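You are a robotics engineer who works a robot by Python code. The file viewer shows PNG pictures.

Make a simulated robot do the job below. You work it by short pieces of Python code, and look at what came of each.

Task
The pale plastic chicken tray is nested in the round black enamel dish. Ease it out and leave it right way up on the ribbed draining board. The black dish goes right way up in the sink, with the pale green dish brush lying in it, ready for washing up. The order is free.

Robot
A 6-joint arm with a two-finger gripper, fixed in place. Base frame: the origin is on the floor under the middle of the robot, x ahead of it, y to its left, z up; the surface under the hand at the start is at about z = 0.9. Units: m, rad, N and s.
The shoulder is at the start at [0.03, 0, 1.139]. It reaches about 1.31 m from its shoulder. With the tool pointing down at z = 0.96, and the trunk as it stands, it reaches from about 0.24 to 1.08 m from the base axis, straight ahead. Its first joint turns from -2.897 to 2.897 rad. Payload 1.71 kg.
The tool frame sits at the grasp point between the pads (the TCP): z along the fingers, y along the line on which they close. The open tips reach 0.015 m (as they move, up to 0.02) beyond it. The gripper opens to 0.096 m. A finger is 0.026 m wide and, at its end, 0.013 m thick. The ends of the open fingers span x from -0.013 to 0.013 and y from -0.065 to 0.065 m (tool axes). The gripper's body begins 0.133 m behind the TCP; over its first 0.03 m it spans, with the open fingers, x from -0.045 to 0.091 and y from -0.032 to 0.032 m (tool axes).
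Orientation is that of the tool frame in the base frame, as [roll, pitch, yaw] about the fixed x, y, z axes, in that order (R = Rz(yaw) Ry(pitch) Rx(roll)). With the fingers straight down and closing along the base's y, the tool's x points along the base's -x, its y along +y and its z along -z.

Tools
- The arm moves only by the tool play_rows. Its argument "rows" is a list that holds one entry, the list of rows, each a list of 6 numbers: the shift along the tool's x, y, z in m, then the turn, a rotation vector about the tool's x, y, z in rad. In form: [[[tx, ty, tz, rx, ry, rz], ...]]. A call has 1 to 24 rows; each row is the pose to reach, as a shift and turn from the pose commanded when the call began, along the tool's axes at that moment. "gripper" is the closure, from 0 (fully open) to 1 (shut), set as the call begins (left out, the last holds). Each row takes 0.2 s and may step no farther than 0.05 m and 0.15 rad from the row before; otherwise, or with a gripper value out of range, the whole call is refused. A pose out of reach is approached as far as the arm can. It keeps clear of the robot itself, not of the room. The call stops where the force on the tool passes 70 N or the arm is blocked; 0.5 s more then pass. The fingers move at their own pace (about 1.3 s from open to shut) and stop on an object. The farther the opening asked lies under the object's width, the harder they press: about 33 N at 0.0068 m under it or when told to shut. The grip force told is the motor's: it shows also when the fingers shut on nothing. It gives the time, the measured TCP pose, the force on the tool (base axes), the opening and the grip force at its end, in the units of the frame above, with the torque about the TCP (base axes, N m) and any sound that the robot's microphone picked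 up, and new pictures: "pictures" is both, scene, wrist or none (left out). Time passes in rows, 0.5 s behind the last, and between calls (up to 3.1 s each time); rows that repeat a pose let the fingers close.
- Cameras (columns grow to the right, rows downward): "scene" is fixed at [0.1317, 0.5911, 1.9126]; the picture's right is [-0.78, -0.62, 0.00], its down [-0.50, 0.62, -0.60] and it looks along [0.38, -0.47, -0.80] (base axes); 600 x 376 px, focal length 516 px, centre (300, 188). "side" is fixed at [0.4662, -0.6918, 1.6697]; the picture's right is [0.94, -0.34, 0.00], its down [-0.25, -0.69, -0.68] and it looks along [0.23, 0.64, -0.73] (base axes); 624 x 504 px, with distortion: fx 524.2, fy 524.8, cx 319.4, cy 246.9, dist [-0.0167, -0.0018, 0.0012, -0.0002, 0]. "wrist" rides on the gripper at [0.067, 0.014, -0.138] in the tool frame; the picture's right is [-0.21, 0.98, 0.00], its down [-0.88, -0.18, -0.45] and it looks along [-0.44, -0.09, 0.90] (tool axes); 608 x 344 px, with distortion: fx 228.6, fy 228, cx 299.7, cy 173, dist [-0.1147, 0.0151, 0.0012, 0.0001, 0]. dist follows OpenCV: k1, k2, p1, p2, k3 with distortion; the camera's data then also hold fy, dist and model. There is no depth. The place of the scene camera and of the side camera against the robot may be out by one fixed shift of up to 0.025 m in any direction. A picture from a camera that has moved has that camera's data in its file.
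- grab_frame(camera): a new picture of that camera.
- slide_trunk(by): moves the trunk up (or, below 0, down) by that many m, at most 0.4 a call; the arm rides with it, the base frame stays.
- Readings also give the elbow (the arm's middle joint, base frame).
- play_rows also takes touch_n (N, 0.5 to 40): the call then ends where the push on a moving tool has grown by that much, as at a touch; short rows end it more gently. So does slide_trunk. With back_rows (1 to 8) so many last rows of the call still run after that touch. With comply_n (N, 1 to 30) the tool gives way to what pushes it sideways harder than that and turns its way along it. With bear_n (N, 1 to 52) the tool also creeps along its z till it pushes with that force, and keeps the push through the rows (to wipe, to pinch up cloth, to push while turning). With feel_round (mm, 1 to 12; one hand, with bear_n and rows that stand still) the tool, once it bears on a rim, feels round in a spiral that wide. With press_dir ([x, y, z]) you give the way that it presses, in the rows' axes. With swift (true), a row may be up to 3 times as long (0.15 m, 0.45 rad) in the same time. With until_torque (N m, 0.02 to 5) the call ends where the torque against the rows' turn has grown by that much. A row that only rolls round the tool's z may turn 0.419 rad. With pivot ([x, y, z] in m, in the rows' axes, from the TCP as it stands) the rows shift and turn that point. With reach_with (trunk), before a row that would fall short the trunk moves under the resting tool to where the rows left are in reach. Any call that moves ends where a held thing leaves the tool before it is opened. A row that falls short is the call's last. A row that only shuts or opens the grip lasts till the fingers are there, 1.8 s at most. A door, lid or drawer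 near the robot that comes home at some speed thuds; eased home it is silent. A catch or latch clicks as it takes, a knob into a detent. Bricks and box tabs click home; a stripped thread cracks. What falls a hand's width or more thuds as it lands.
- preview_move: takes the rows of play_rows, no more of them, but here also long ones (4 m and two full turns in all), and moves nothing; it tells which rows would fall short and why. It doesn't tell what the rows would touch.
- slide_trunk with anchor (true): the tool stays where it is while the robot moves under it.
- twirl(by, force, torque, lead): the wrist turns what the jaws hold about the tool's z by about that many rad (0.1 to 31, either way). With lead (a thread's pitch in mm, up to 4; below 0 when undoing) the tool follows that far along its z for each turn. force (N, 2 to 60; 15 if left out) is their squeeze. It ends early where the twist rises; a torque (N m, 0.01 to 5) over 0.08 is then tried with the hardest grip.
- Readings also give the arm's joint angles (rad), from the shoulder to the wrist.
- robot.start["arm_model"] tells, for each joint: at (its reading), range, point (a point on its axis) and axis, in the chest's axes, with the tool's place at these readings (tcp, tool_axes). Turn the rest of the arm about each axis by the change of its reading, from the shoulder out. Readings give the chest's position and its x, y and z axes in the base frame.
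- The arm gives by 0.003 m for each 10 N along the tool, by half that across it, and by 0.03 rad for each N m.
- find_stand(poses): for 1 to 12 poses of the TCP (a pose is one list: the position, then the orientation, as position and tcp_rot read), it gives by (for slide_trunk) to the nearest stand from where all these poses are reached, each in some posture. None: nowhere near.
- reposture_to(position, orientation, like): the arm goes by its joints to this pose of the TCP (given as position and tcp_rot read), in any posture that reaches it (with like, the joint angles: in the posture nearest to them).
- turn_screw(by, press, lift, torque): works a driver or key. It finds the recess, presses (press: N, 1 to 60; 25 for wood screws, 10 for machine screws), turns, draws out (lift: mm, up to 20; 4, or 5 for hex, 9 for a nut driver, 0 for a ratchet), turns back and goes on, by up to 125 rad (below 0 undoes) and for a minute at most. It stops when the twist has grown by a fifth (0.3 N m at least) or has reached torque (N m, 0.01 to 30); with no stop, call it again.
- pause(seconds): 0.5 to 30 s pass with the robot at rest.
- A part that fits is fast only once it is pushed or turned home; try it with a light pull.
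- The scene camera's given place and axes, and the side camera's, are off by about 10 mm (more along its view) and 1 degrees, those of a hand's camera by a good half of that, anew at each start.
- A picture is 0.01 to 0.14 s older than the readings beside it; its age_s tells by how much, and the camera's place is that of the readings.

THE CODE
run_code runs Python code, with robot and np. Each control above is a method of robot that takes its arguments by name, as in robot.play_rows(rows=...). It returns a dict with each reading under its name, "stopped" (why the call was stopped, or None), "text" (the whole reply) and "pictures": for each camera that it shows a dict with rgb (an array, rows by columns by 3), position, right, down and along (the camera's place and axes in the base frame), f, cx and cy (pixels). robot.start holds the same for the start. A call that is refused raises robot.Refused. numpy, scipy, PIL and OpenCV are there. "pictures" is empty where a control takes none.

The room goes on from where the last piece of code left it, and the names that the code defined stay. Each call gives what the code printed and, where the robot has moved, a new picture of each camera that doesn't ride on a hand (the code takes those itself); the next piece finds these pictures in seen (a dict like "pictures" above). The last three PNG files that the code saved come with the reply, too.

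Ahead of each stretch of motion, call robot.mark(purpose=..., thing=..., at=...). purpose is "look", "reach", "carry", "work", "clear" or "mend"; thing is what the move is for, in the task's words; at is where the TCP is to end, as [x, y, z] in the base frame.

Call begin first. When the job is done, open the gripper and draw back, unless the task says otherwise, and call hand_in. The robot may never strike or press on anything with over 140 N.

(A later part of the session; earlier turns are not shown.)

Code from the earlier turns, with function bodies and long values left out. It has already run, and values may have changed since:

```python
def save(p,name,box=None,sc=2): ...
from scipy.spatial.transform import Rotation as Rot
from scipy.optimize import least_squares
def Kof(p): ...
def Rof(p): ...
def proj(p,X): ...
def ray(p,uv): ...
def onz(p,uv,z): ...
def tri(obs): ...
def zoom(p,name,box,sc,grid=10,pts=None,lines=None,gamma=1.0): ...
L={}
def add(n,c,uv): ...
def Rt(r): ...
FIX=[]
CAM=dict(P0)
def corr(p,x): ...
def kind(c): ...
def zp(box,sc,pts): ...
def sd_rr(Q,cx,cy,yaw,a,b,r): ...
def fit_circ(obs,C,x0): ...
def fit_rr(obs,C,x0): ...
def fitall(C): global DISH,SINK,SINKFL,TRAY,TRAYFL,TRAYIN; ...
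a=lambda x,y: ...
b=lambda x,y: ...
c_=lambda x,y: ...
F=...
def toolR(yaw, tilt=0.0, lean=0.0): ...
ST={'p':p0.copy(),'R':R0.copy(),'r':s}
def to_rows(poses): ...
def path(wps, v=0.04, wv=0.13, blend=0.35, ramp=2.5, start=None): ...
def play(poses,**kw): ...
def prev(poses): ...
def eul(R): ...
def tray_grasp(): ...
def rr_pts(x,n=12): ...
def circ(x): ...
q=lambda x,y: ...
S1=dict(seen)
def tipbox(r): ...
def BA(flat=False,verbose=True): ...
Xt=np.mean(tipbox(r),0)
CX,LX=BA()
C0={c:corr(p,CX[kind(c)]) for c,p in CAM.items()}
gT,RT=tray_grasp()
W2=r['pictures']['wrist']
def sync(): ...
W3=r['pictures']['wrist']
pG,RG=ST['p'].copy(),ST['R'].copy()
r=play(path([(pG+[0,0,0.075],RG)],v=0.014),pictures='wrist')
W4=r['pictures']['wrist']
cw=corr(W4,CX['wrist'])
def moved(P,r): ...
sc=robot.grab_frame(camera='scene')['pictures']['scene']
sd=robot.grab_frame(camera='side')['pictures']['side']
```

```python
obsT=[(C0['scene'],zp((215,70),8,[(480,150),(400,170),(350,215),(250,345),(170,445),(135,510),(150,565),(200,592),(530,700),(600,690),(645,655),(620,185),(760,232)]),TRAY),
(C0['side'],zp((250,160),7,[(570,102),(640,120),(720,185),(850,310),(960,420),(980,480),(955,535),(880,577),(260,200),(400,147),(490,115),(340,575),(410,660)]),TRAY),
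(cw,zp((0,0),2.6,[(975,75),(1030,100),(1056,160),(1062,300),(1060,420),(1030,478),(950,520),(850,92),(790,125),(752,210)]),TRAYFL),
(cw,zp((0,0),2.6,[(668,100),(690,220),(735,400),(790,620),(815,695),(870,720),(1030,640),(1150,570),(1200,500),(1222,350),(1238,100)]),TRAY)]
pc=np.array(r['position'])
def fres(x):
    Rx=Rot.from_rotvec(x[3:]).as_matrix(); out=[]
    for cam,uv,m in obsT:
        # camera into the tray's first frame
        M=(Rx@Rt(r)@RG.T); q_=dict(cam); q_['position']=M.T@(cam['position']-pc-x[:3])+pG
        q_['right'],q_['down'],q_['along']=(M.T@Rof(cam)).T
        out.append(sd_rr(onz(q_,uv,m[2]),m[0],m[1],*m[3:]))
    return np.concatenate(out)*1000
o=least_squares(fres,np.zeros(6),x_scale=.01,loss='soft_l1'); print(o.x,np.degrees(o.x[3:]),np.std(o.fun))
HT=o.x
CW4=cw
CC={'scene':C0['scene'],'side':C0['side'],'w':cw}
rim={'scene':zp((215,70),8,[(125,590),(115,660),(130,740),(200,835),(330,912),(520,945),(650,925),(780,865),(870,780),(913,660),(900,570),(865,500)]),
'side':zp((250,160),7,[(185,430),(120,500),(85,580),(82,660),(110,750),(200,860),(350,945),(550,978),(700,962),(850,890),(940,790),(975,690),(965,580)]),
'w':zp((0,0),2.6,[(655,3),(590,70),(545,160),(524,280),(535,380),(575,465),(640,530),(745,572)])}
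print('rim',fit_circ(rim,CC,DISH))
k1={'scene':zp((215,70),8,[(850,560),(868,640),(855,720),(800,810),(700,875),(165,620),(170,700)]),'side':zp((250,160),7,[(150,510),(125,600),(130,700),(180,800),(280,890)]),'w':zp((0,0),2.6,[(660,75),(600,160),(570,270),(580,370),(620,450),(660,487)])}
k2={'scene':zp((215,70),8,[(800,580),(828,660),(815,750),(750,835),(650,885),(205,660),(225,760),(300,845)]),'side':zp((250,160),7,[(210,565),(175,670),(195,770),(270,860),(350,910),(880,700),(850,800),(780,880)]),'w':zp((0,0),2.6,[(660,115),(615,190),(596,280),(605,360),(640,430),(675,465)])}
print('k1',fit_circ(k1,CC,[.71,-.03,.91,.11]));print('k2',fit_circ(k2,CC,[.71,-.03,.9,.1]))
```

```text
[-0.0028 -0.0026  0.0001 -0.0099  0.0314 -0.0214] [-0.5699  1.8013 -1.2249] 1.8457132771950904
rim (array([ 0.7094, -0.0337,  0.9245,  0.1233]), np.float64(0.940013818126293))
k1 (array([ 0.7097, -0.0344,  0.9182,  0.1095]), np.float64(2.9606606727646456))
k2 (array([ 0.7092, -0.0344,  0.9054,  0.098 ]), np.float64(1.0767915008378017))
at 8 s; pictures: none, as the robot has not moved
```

```python
RP=toolR(0.03,np.radians(25.2))
pP=np.array([0.585,0.208,0.948])
robot.mark(purpose='carry',thing='pale plastic chicken tray',at=[0.585,0.208,0.938])
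ps=path([([0.587,0.2,1.012],RP),(pP,RP)],v=0.035,blend=0.7)
print(np.array([p for p,R in ps]))
r=play(ps)
r=play([(pP-[0,0,0.003*i],RP) for i in range(1,9)],touch_n=2.5,pictures='wrist')
W5=r['pictures']['wrist']; save(W5,'c.png',sc=2.5)
```

```text
[[ 0.6366 -0.0495  1.0163]
 [ 0.6326 -0.0296  1.0159]
 [ 0.626   0.0037  1.0154]
 [ 0.6194  0.037   1.0148]
 [ 0.6128  0.0703  1.0142]
 [ 0.6062  0.1035  1.0137]
 [ 0.5996  0.1368  1.0131]
 [ 0.5931  0.1691  1.0114]
 [ 0.5885  0.1922  0.9992]
 [ 0.5859  0.2043  0.9746]
 [ 0.5852  0.2072  0.9547]
 [ 0.585   0.208   0.948 ]]
time: 11.1
position: [0.5849, 0.2074, 0.9476]
tcp_rot: [2.701, 0.0, 1.606]
wrist_force: [1.2, -0.2, 0.4]
ft_torque: [-0.01, 0.06, 0.0]
grip_width: 0.006
finger_force: 31.5
joint angles: [-0.445, 0.379, 0.0, 2.716, -0.192, 1.155, 2.021]
elbow: [0.1971, 0.0779, 1.6017]
joints allow a turn about the tool's z of: [0.873, -4.887]
trunk travel left (down, up): [-0.306, 0.084]
chest position: [0.0176, -0.0006, 1.1382]
chest axes: [[0.9999, -0.0001, -0.0159], [0.0001, 1.0, -0.0002], [0.0159, 0.0002, 0.9999]]
stopped: None | err [-0.0001 -0.0006 -0.0004] [ 0.    -0.001  0.005]
time: 12.7
position: [0.5842, 0.2088, 0.9362]
tcp_rot: [2.699, 0.002, 1.606]
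wrist_force: [-0.1, -0.4, 0.7]
ft_torque: [-0.01, -0.04, 0.0]
grip_width: 0.006
finger_force: 31.0
joint angles: [-0.447, 0.405, 0.0, 2.744, -0.195, 1.155, 2.023]
elbow: [0.2057, 0.0863, 1.5952]
joints allow a turn about the tool's z of: [0.873, -4.887]
trunk travel left (down, up): [-0.306, 0.084]
chest position: [0.0173, -0.0007, 1.1382]
chest axes: [[0.9999, 0.0, -0.0157], [0.0, 1.0, -0.0001], [0.0157, 0.0001, 0.9999]]
stopped in row 5: the force on the tool changed by as much as was asked; the commanded pose now lies on the row's line, as far along as the tool got
stopped: stopped in row 5: the force on the tool changed by as much as was asked; the commanded pose now lies on the row's line, as far along as the tool got | err [-0.0008  0.0008  0.0122] [-0.002 -0.003  0.005]
at 13 s; pictures: scene, side, c.png
```

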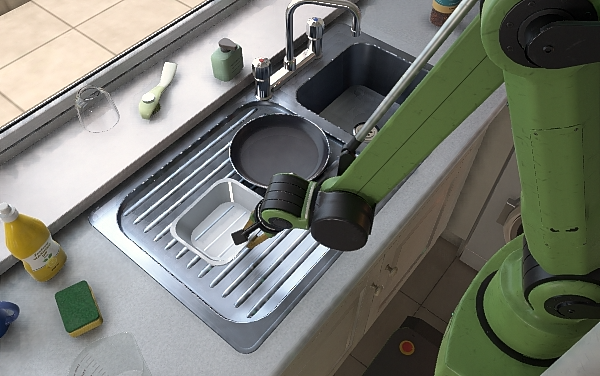

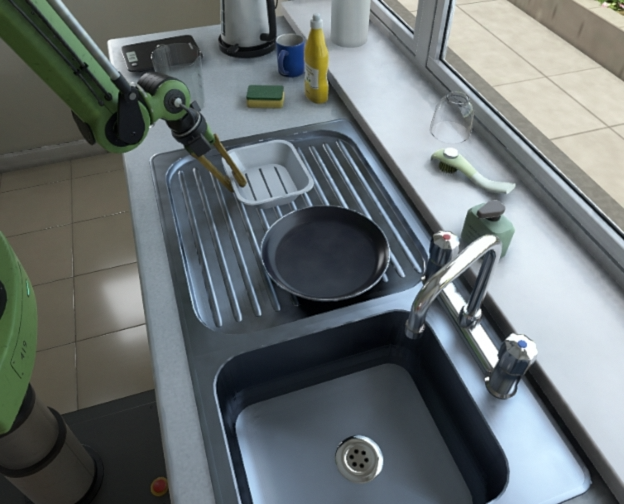

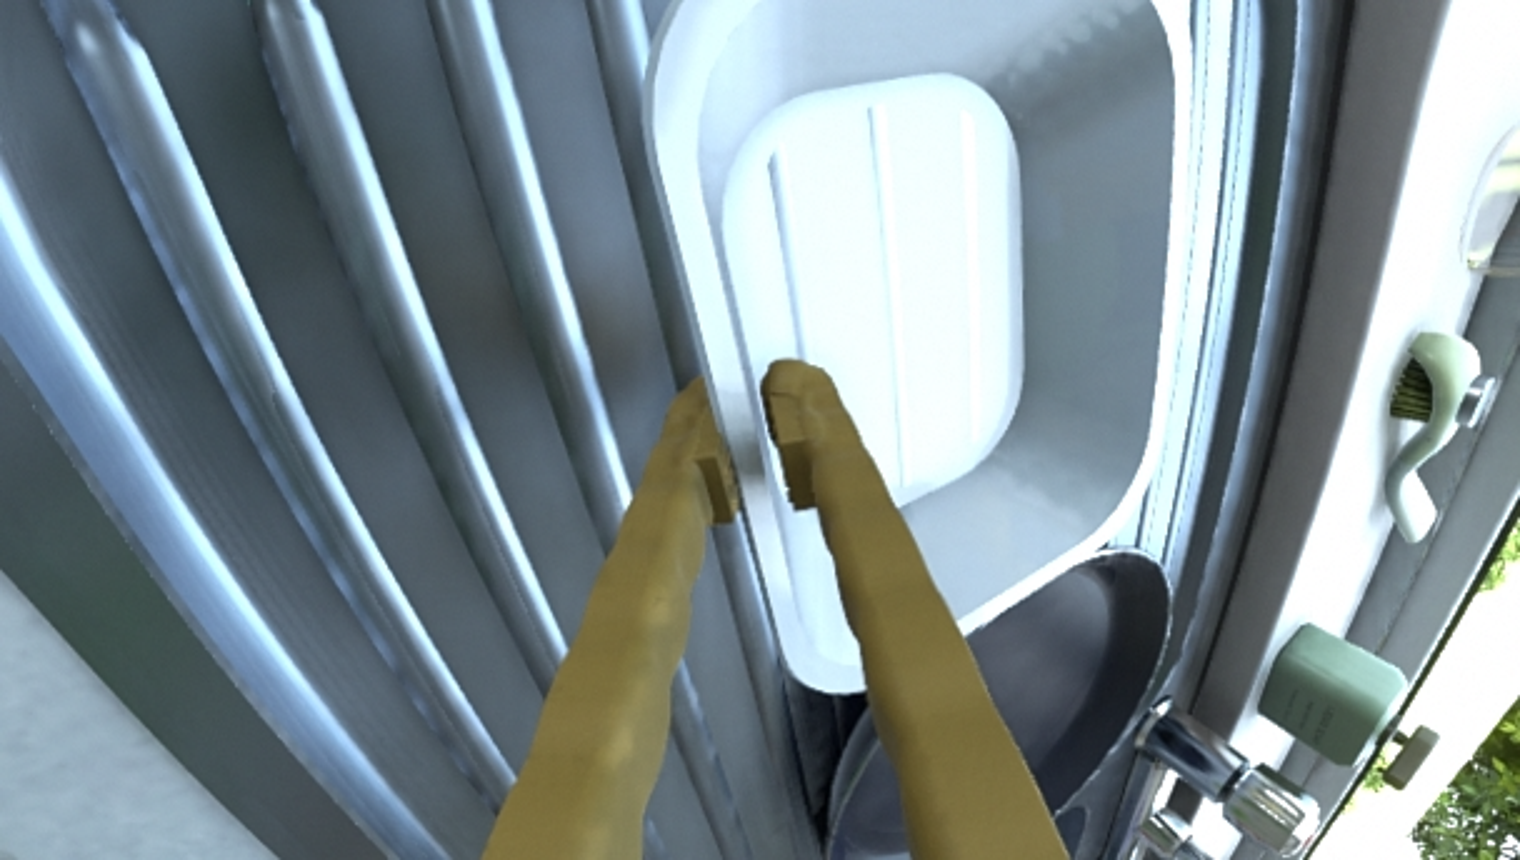

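```python
def avg(cam,n=6):
    fr=[robot.grab_frame(camera=cam)['pictures'][cam] for _ in range(n)]
    p=dict(fr[-1]); p['rgb']=np.mean([f['rgb'] for f in fr],0).round().astype(np.uint8); return p
sc,sd,W5=avg('scene'),avg('side'),avg('wrist')
zoom(sc,'a.png',(220,100,340,200),10,gamma=.55)
zoom(sd,'b.png',(250,195,400,315),8,gamma=.55)
zoom(W5,'c.png',(300,200,490,344),7,gamma=.55)
```

```text
at 13 s; pictures: a.png, b.png, c.png
```

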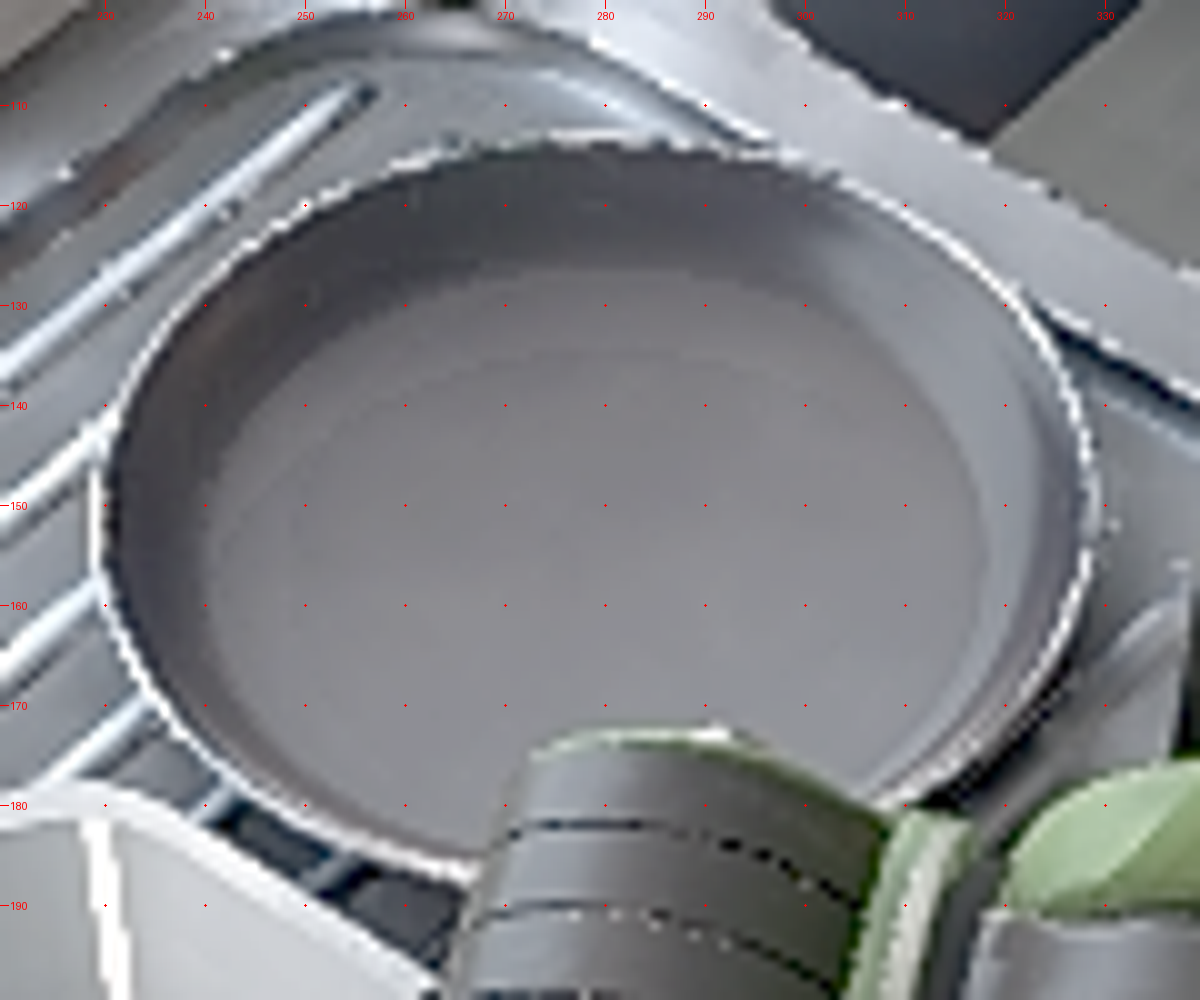

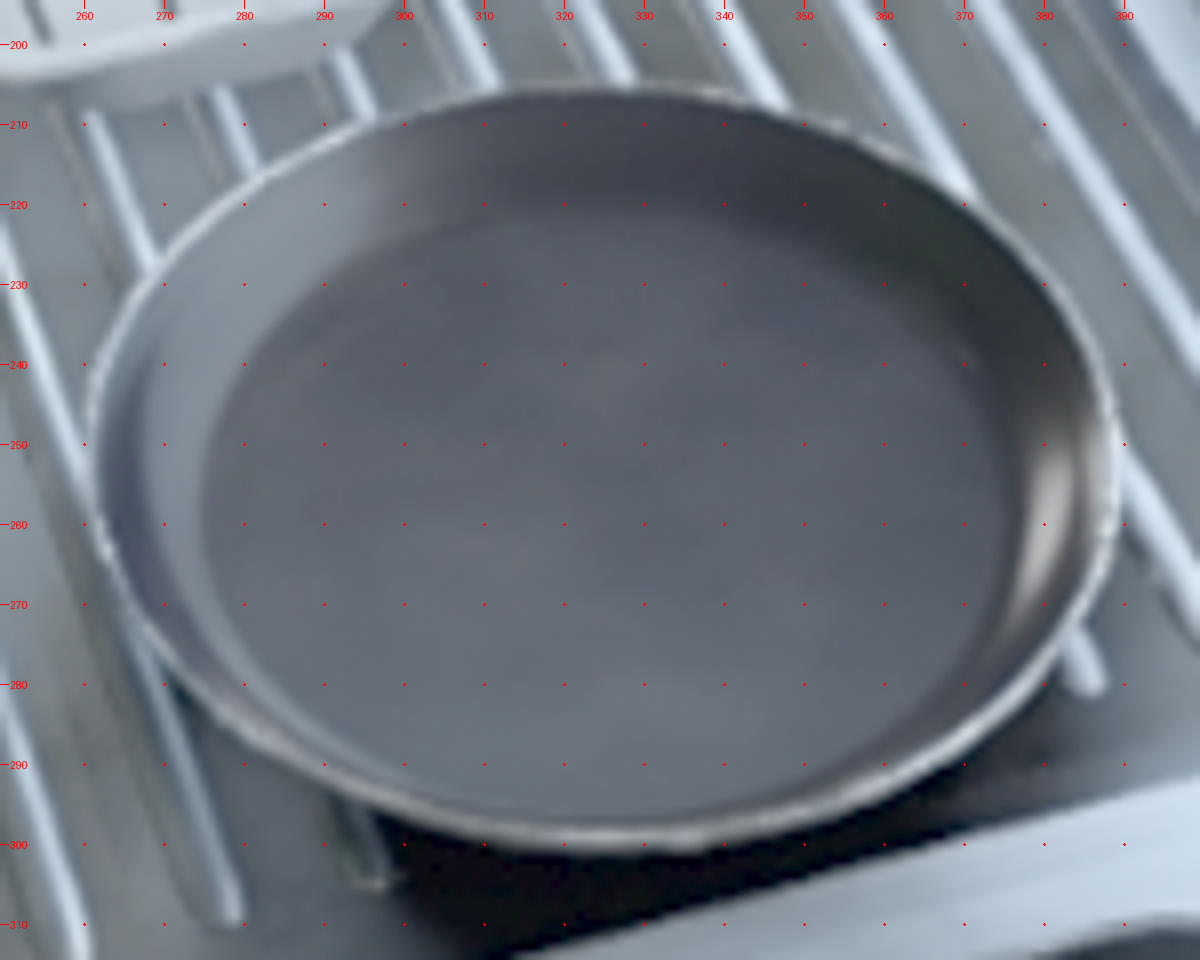

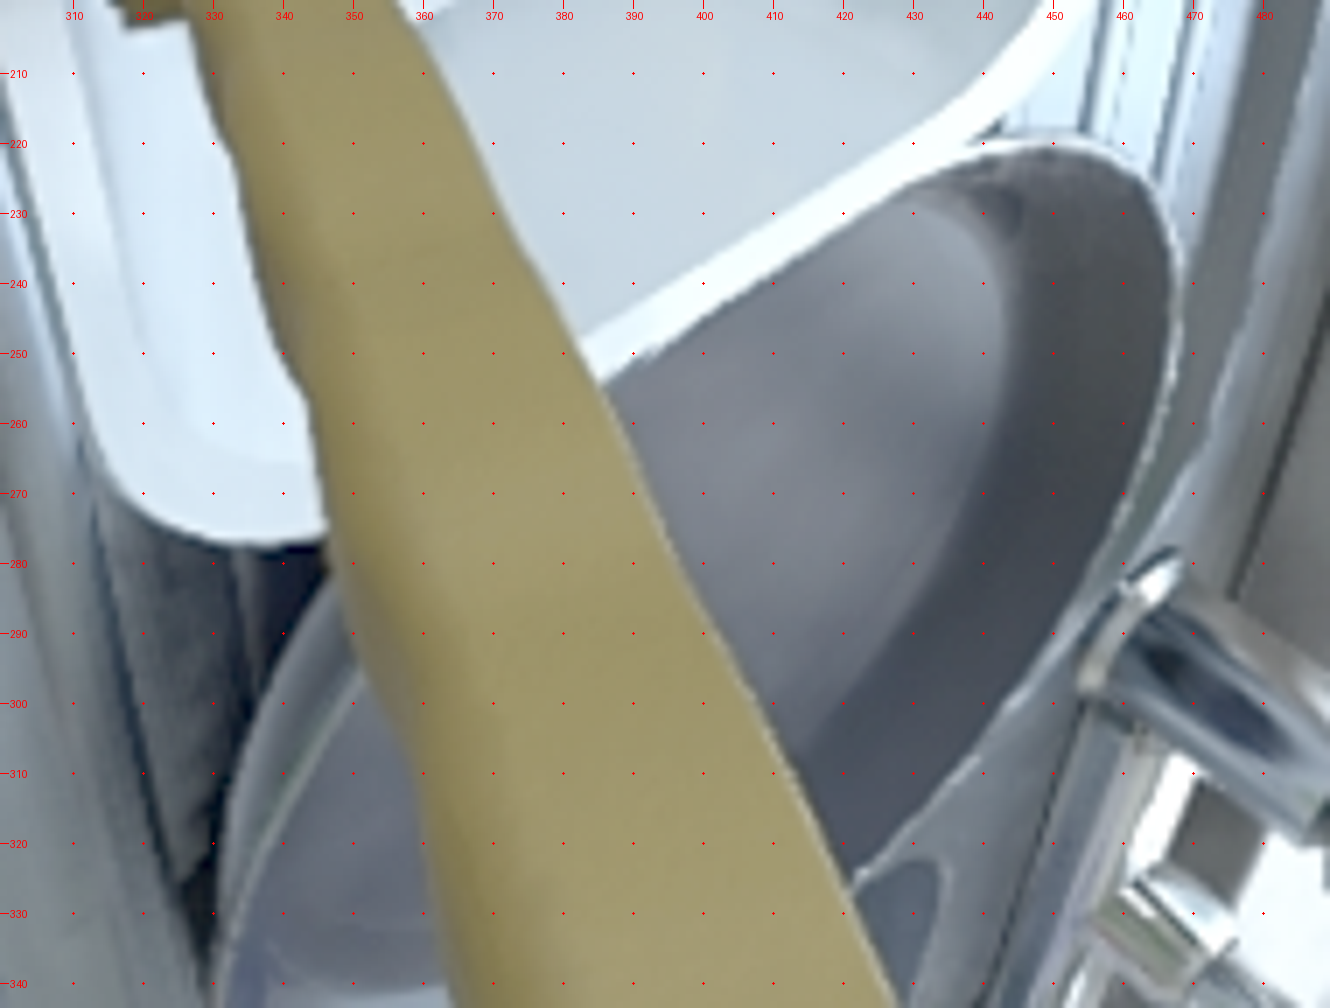

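```python
CC['w5']=corr(W5,CX['wrist'])
rim2={'scene':zp((220,100),10,[(600,137),(420,163),(250,245),(140,370),(97,500),(110,630),(200,765),(400,865),(960,765),(1060,625),(1090,500),(1040,330),(930,225),(790,158)]),
'side':zp((250,195),8,[(600,87),(430,108),(280,168),(150,285),(92,420),(107,550),(200,690),(400,808),(600,838),(800,818),(980,725),(1085,600),(1115,470),(1060,290),(900,155),(720,97)]),
'w':rim['w'],'w5':zp((300,200),7,[(1050,143),(1130,170),(1172,260),(1165,400),(1100,555),(970,760),(860,880),(300,630),(235,780),(218,900)])}
fl2={'scene':zp((220,100),10,[(620,265),(500,272),(380,310),(270,390),(210,500),(205,620),(260,740),(370,825),(900,745),(965,650),(987,550),(950,440),(870,345),(760,283)]),
'side':zp((250,195),8,[(620,207),(480,215),(370,255),(260,350),(203,480),(215,590),(290,710),(420,785),(800,768),(940,670),(1003,530),(985,400),(880,280),(760,228)]),
'w':k2['w'],'w5':zp((300,200),7,[(960,215),(1005,270),(1010,370),(970,520),(900,650),(810,755)])}
DISH,e=fit_circ(rim2,CC,DISH);print(DISH,e)
DFL,e=fit_circ(fl2,CC,[.71,-.03,.9,.1]);print(DFL,e)
print(np.degrees(np.arctan2(DISH[3]-DFL[3],DISH[2]-DFL[2])))
for ks in (('scene','side'),):
    print(fit_circ({k:rim2[k] for k in ks},CC,DISH),fit_circ({k:fl2[k] for k in ks},CC,DFL))
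zoom(sd,'b.png',(30,40,270,210),6,gamma=.6)
zoom(sc,'a.png',(220,110,440,270),6,gamma=.6)
zoom(S1['side'],'c.png',(60,90,320,280),6,gamma=.6)
```

```text
[ 0.7089 -0.0334  0.9238  0.1236] 3.9190136717674284
[ 0.7092 -0.0321  0.9034  0.0988] 2.1540458127648803
50.72768845708661
(array([ 0.7091, -0.033 ,  0.9231,  0.1239]), np.float64(0.8650220790055184)) (array([ 0.7095, -0.031 ,  0.9021,  0.0995]), np.float64(1.4292867000876044))
at 13 s; pictures: b.png, a.png, c.png
```

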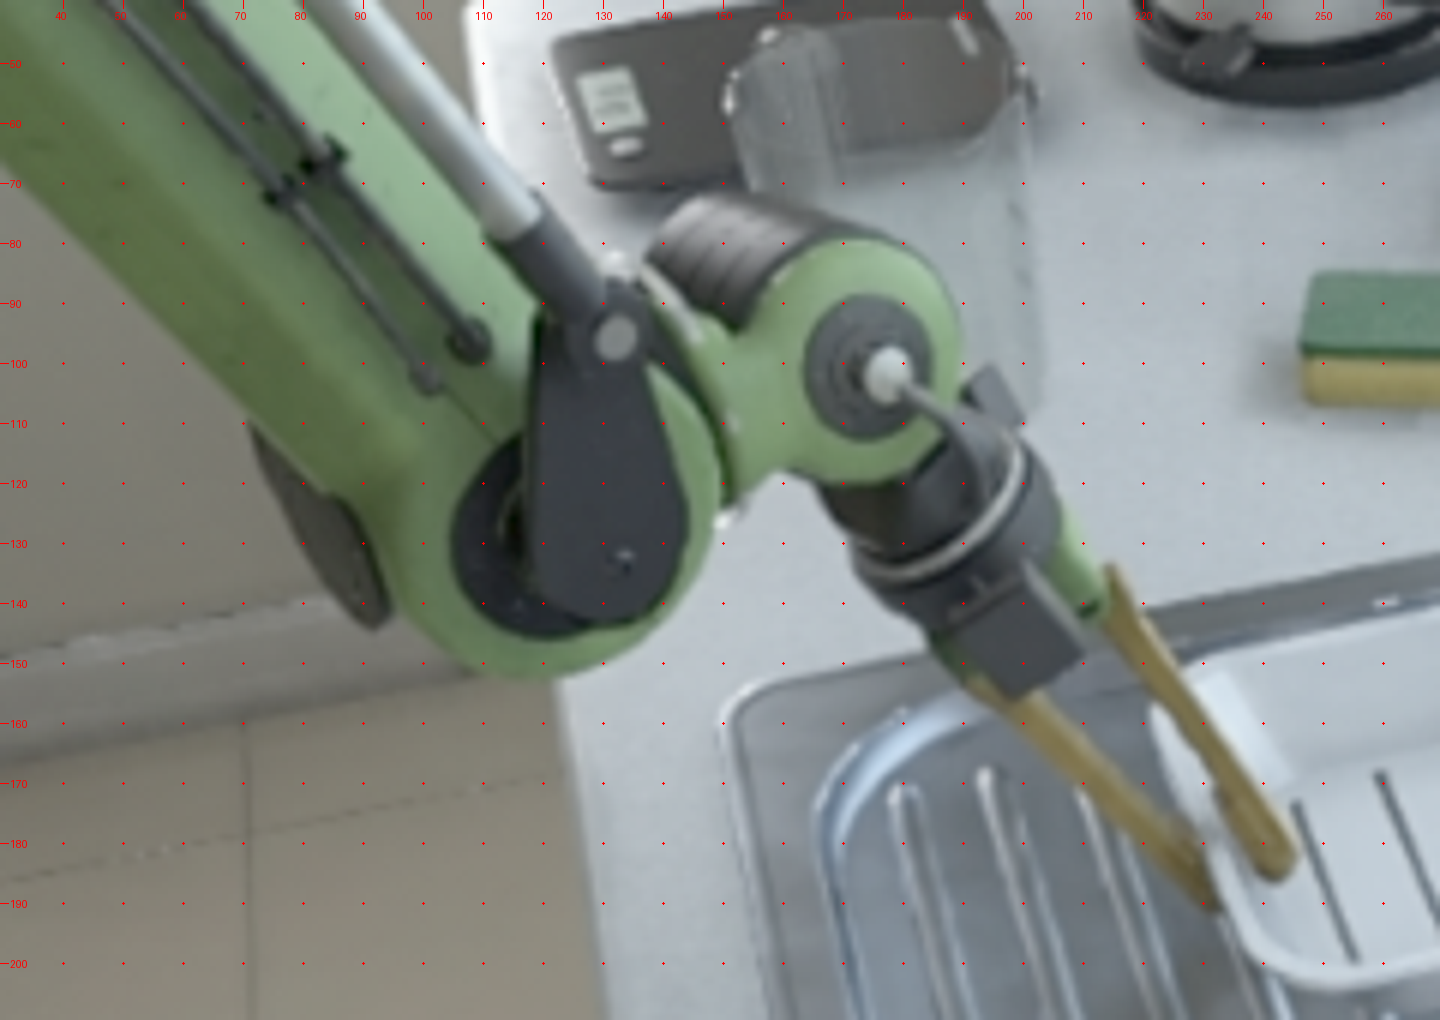

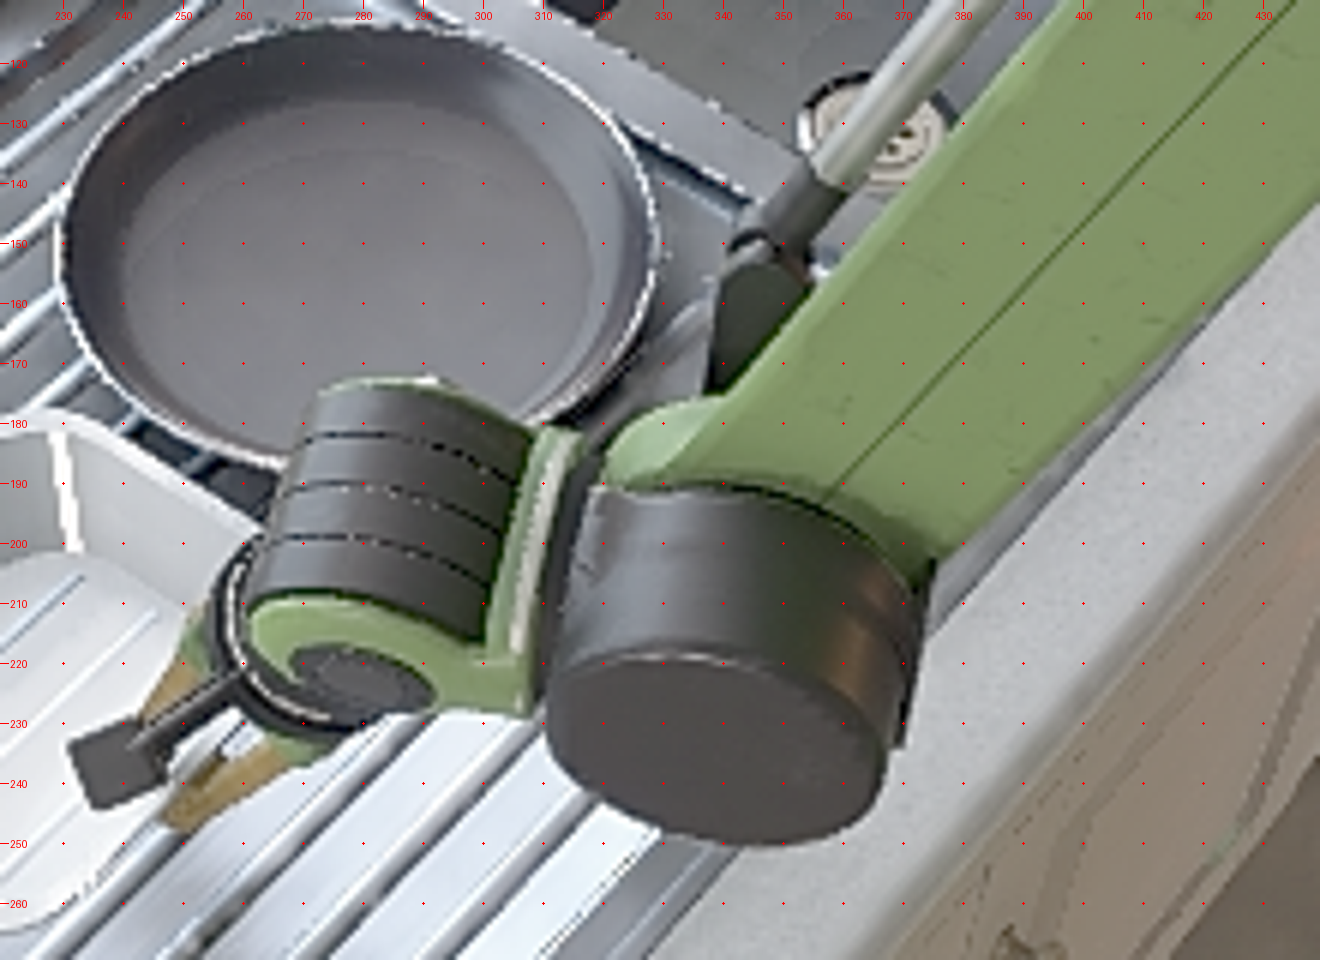

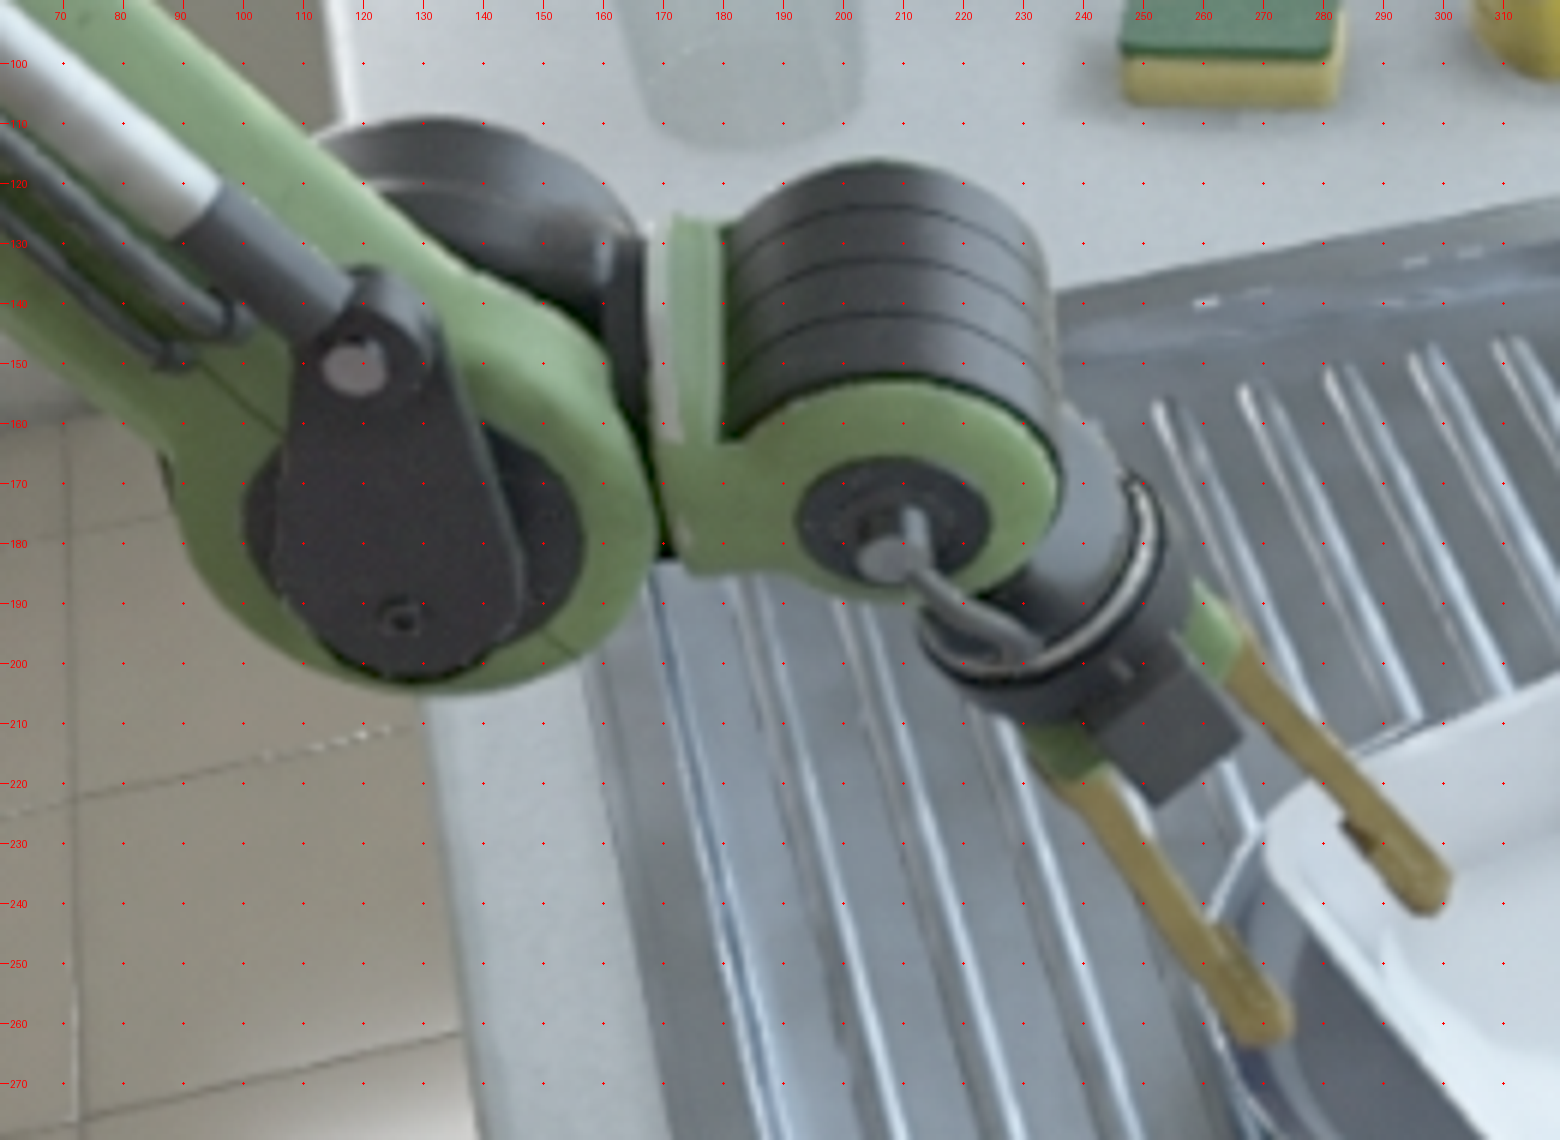

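```python
def cyl(c,ax,rad,h0,h1,n=24,m=5):
    ax=np.array(ax,float);ax/=np.linalg.norm(ax); u=np.cross(ax,[0.3,0.5,0.81]);u/=np.linalg.norm(u);v=np.cross(ax,u)
    t=np.linspace(0,2*np.pi,n)
    return [np.array([c+ax*h+rad*(np.cos(a)*u+np.sin(a)*v) for a in t]) for h in np.linspace(h0,h1,m)]
def boxl(p,R,x,y,z):
    out=[]
    for zz in np.linspace(z[0],z[1],3):
        cs=[(x[0],y[0]),(x[1],y[0]),(x[1],y[1]),(x[0],y[1]),(x[0],y[0])]
        out.append(np.array([p+R@np.array([a[0]+(b[0]-a[0])*t,a[1]+(b[1]-a[1])*t,zz]) for a,b in zip(cs[:-1],cs[1:]) for t in np.linspace(0,1,5)]))
    return out
def handmodel(p,R,wd=0.01):
    p=np.array(p,float); z=R[:,2]; Wc=p-0.252*z
    rad=np.r_[Wc[:2]-[0.03,0],0]; rad/=np.linalg.norm(rad); lat=np.cross([0,0,1],rad)
    ax=np.cross(rad,z); ax/=np.linalg.norm(ax)
    M={}
    M['flange']=cyl(p,z,0.036,-0.225,-0.16)
    M['body']=boxl(p,R,(-.02,.02),(-.034,.034),(-.163,-.133))+boxl(p,R,(-.047,-.02),(-.018,.018),(-.175,-.133))
    M['cam']=boxl(p,R,(.055,.093),(-.004,.034),(-.168,-.128))
    M['wrist']=cyl(Wc,ax,0.04,-0.045,0.045)+cyl(Wc,ax,0.01,-0.065,0.065,m=2)
    M['big']=cyl(Wc-0.11*rad,lat,0.056,-0.08,0.06)
    M['fing']=[np.array([p+R@np.array([x,sg*np.interp(zz,[-.135,.018],[.036,wd/2+.014]),zz]) for zz in np.linspace(-.135,.012,12)]) for sg in(-1,1) for x in(-.011,.011)]
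    return M
rr=ST['r']; M=handmodel(rr['position'],Rt(rr)); Ls=[l for v in M.values() for l in v]
zoom(sd,'b.png',(30,40,270,210),6,gamma=.6,lines=[proj(C0['side'],l) for l in Ls])
zoom(sc,'a.png',(220,110,440,270),6,gamma=.6,lines=[proj(C0['scene'],l) for l in Ls])
poses=[list(map(float,p))+eul(R) for p,R in [([.587,-.033,.92],toolR(0,np.radians(46))),([.55,-.033,.955],toolR(0,np.radians(46))),([.56,-.35,.765],toolR(np.radians(-22),np.radians(25))),([1.055,.045,.965],toolR(np.radians(27),np.radians(5))),([1.055,.045,1.08],toolR(np.radians(27),np.radians(5))),([.66,-.37,.77],toolR(np.radians(0),np.radians(20)))]]
print(robot.find_stand(poses=poses)['text'])
for ps_ in poses: print(robot.find_stand(poses=[ps_])['text'])
```

```text
by: None
by: -0.1
by: -0.1
by: -0.1
by: None
by: None
by: 0.0
at 13 s; pictures: scene, side, b.png, a.png
```

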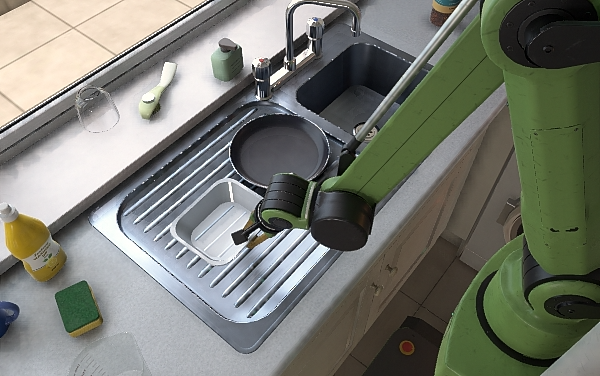

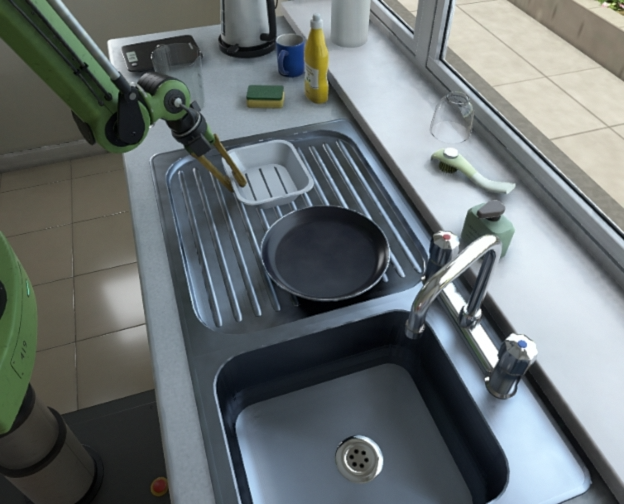

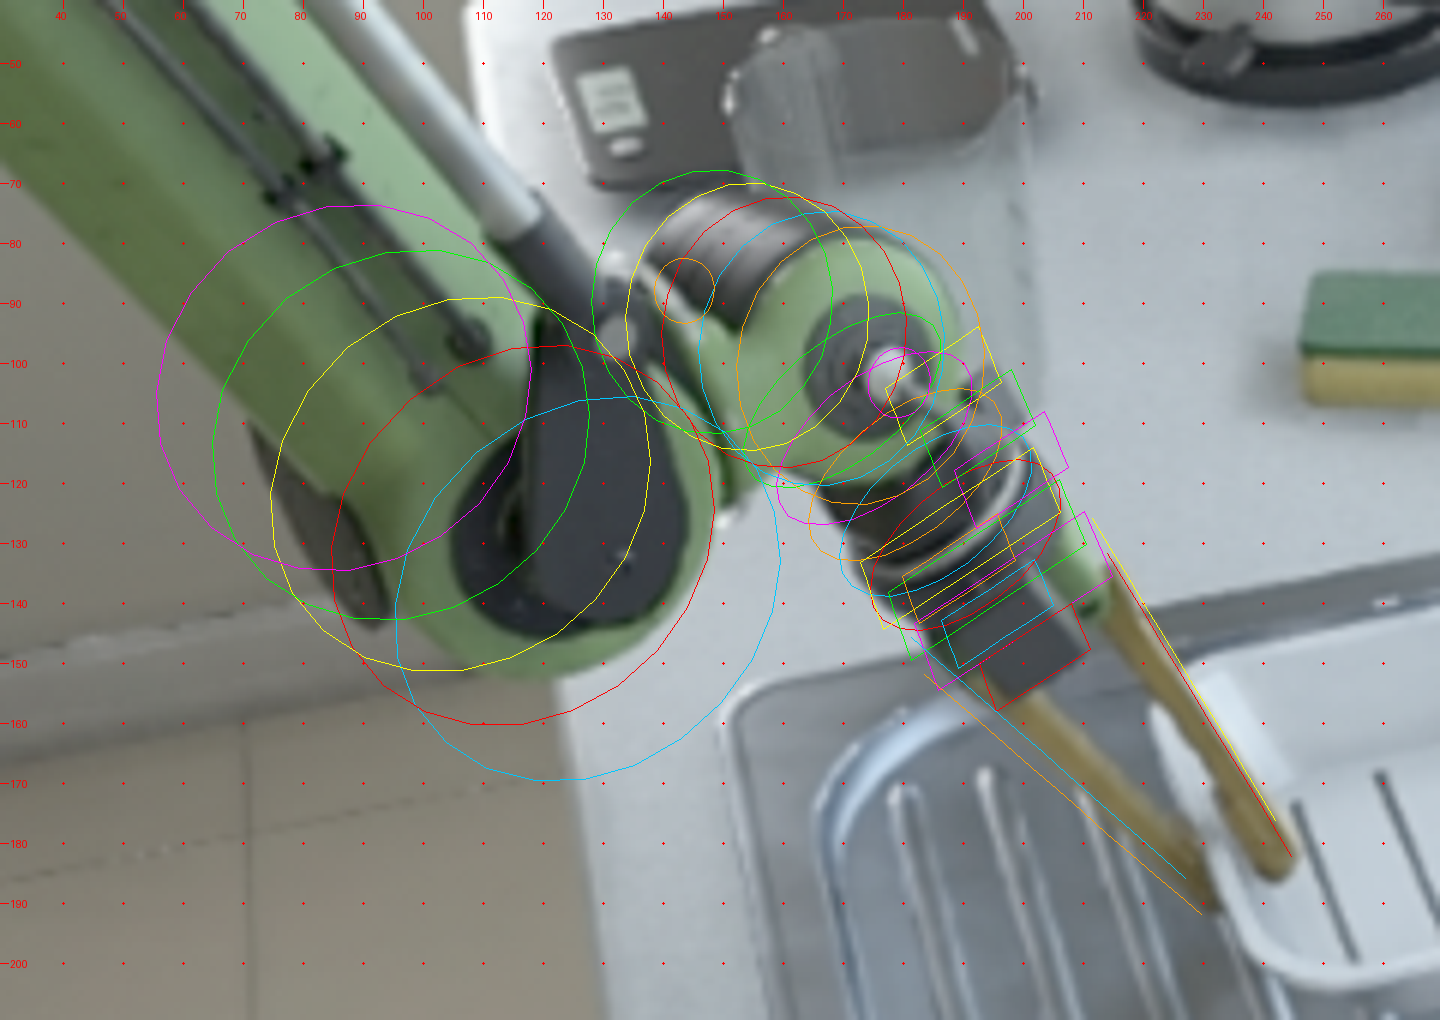

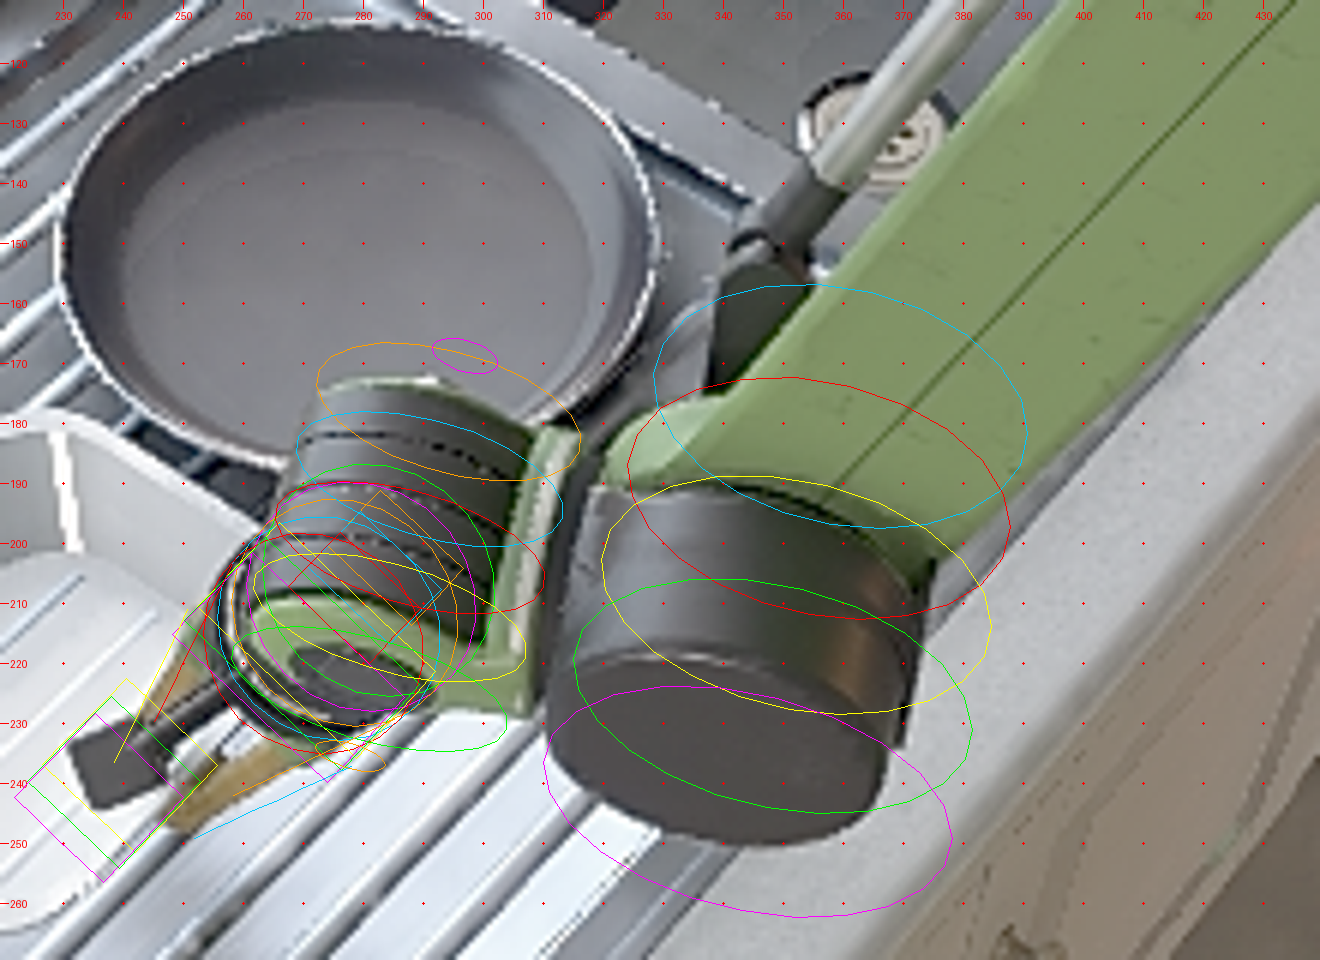

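```python
def sinkclear(P):
    # distance of points to the counter with the sink cut out (upright walls, on the safe side)
    inside=-sd_rr(P,0.634,-0.368,0,0.180,0.163,0.055); up=P[:,2]-0.909
    d=np.where(up>0,np.where(inside>0,np.hypot(inside,up),up),inside)
    return d
for n in ('spouttip','spoutbase','glasstop','glassbase','pump','joint','nose','cap'):
    print(n,tri([(C0[c],uv) for c,uv in F[n].items()])[0])
T=tri([(C0[c],uv_) for c,uv_ in F['spouttip'].items()])[0];B=tri([(C0[c],uv_) for c,uv_ in F['spoutbase'].items()])[0]
sp=[B]
for uv in [(289,12),(293,5),(305,1),(330,2),(348,6),(356,15)]:
    d=ray(C0['scene'],uv)[0]; n=np.cross(T-B,[0,0,1]); t=(B-C0['scene']['position'])@n/(d@n); sp.append(C0['scene']['position']+d*t)
sp=np.array(sp+[T]); print(sp)
SP=np.concatenate([np.linspace(sp[i],sp[i+1],15) for i in range(len(sp)-1)])
def spoutclear(P): return np.min(np.linalg.norm(P[:,None]-SP[None],axis=2))-0.014
def ik(p,R,dz=0):
    Wc=np.array(p)-0.252*R[:,2]; r_=np.hypot(Wc[0]-0.03,Wc[1])-0.1; h=Wc[2]-(1.139+dz); D=np.hypot(r_,h)
    if D>0.96: return ('far',D)
    a0=np.arctan2(r_,h); q2=a0-np.arccos((0.4995**2+D*D-0.4608**2)/(2*0.4995*D)); q3=a0+np.arccos((0.4608**2+D*D-0.4995**2)/(2*0.4608*D))
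    return np.round([q2+0.0156,q3,D],3)
print(ik(rr['position'],Rt(rr)),rr['joint angles'])
for th in (18,21,24,27):
  for hd in (-15,-22,-30,-37):
    R=toolR(np.radians(hd),np.radians(th)); n=np.array([np.cos(np.radians(hd)),np.sin(np.radians(hd)),0])
    p=np.array([0.668,-0.388,0.769])-0.122*n
    M=handmodel(p,R,0.025)
    print(th,hd,{k:round(float(sinkclear(np.concatenate(v)).min()),3) for k,v in M.items()},ik(p,R,-0.1))
for hd in (0,-10,-25):
    R=toolR(np.radians(hd),np.radians(46)); n=np.array([np.cos(np.radians(hd)),np.sin(np.radians(hd)),0]); p=np.array([.709,-.033,.922])-0.122*n
    print(hd,ik(p,R,-0.1),ik(p-0.05*R[:,2],R,-0.1),ik(p-0.05*R[:,2],R,-0.12))
for t in (5,10,15):
    R=toolR(np.radians(27),np.radians(t)); print(t,ik([1.055,.045,.965],R,-0.11),ik(np.array([1.055,.045,.965])-0.08*R[:,2],R,-0.11))
```

```text
spouttip [ 0.7174 -0.3524  1.0746]
spoutbase [ 0.8775 -0.277   0.9586]
glasstop [1.0985 0.1955 1.0495]
glassbase [1.1017 0.1948 0.9603]
pump [ 0.9813 -0.1437  1.0496]
joint [1.0638 0.0254 0.9707]
nose [1.0146 0.1232 0.9605]
cap [1.0343 0.086  0.9931]
[[ 0.8775 -0.277   0.9586]
 [ 0.8758 -0.2778  1.1099]
 [ 0.8662 -0.2823  1.1317]
 [ 0.8384 -0.2954  1.1477]
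 [ 0.7819 -0.322   1.1547]
 [ 0.7413 -0.3411  1.1509]
 [ 0.7218 -0.3504  1.1293]
 [ 0.7174 -0.3524  1.0746]]
[0.461 2.749 0.392] [-0.447, 0.405, 0.0, 2.744, -0.195, 1.155, 2.023]
18 -15 {'flange': 0.014, 'body': 0.012, 'cam': 0.049, 'wrist': 0.055, 'big': 0.044, 'fing': 0.02} [0.653 2.785 0.459]
18 -22 {'flange': 0.021, 'body': 0.017, 'cam': 0.033, 'wrist': 0.057, 'big': 0.044, 'fing': 0.026} [0.647 2.797 0.451]
18 -30 {'flange': 0.031, 'body': 0.027, 'cam': 0.017, 'wrist': 0.061, 'big': 0.044, 'fing': 0.037} [0.644 2.802 0.448]
18 -37 {'flange': 0.042, 'body': 0.037, 'cam': 0.005, 'wrist': 0.062, 'big': 0.044, 'fing': 0.049} [0.645 2.8   0.449]
21 -15 {'flange': 0.007, 'body': 0.004, 'cam': 0.047, 'wrist': 0.049, 'big': 0.039, 'fing': 0.014} [0.653 2.813 0.448]
21 -22 {'flange': 0.014, 'body': 0.01, 'cam': 0.03, 'wrist': 0.052, 'big': 0.039, 'fing': 0.021} [0.647 2.825 0.44 ]
21 -30 {'flange': 0.024, 'body': 0.02, 'cam': 0.013, 'wrist': 0.055, 'big': 0.039, 'fing': 0.032} [0.644 2.831 0.436]
21 -37 {'flange': 0.035, 'body': 0.03, 'cam': 0.001, 'wrist': 0.055, 'big': 0.04, 'fing': 0.044} [0.645 2.829 0.437]
24 -15 {'flange': 0.0, 'body': -0.003, 'cam': 0.043, 'wrist': 0.043, 'big': 0.034, 'fing': 0.009} [0.656 2.841 0.437]
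24 -22 {'flange': 0.007, 'body': 0.003, 'cam': 0.027, 'wrist': 0.046, 'big': 0.034, 'fing': 0.015} [0.65  2.855 0.428]
24 -30 {'flange': 0.015, 'body': 0.014, 'cam': 0.01, 'wrist': 0.05, 'big': 0.034, 'fing': 0.027} [0.647 2.862 0.424]
24 -37 {'flange': 0.027, 'body': 0.022, 'cam': -0.003, 'wrist': 0.048, 'big': 0.034, 'fing': 0.04} [0.648 2.859 0.426]
27 -15 {'flange': -0.006, 'body': -0.01, 'cam': 0.034, 'wrist': 0.036, 'big': 0.029, 'fing': 0.003} [0.662 2.871 0.426]
27 -22 {'flange': 0.001, 'body': -0.003, 'cam': 0.023, 'wrist': 0.039, 'big': 0.029, 'fing': 0.01} [0.656 2.887 0.417]
27 -30 {'flange': 0.007, 'body': 0.008, 'cam': 0.006, 'wrist': 0.044, 'big': 0.029, 'fing': 0.022} [0.653 2.894 0.413]
27 -37 {'flange': 0.02, 'body': 0.014, 'cam': -0.007, 'wrist': 0.042, 'big': 0.029, 'fing': 0.035} [0.655 2.891 0.415]
0 [0.237 2.769 0.283] [0.063 2.65  0.259] [-0.003  2.566  0.266]
-10 [0.242 2.766 0.287] [0.071 2.649 0.263] [0.006 2.567 0.271]
-25 [0.286 2.736 0.32 ] [0.143 2.634 0.302] [0.086 2.562 0.309]
5 [1.122 1.65  0.925] [1.093 1.505 0.938]
10 [1.055 1.721 0.905] [0.99  1.609 0.913]
15 [1.001 1.782 0.885] [0.914 1.689 0.886]
at 13 s; pictures: none, as the robot has not moved
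```

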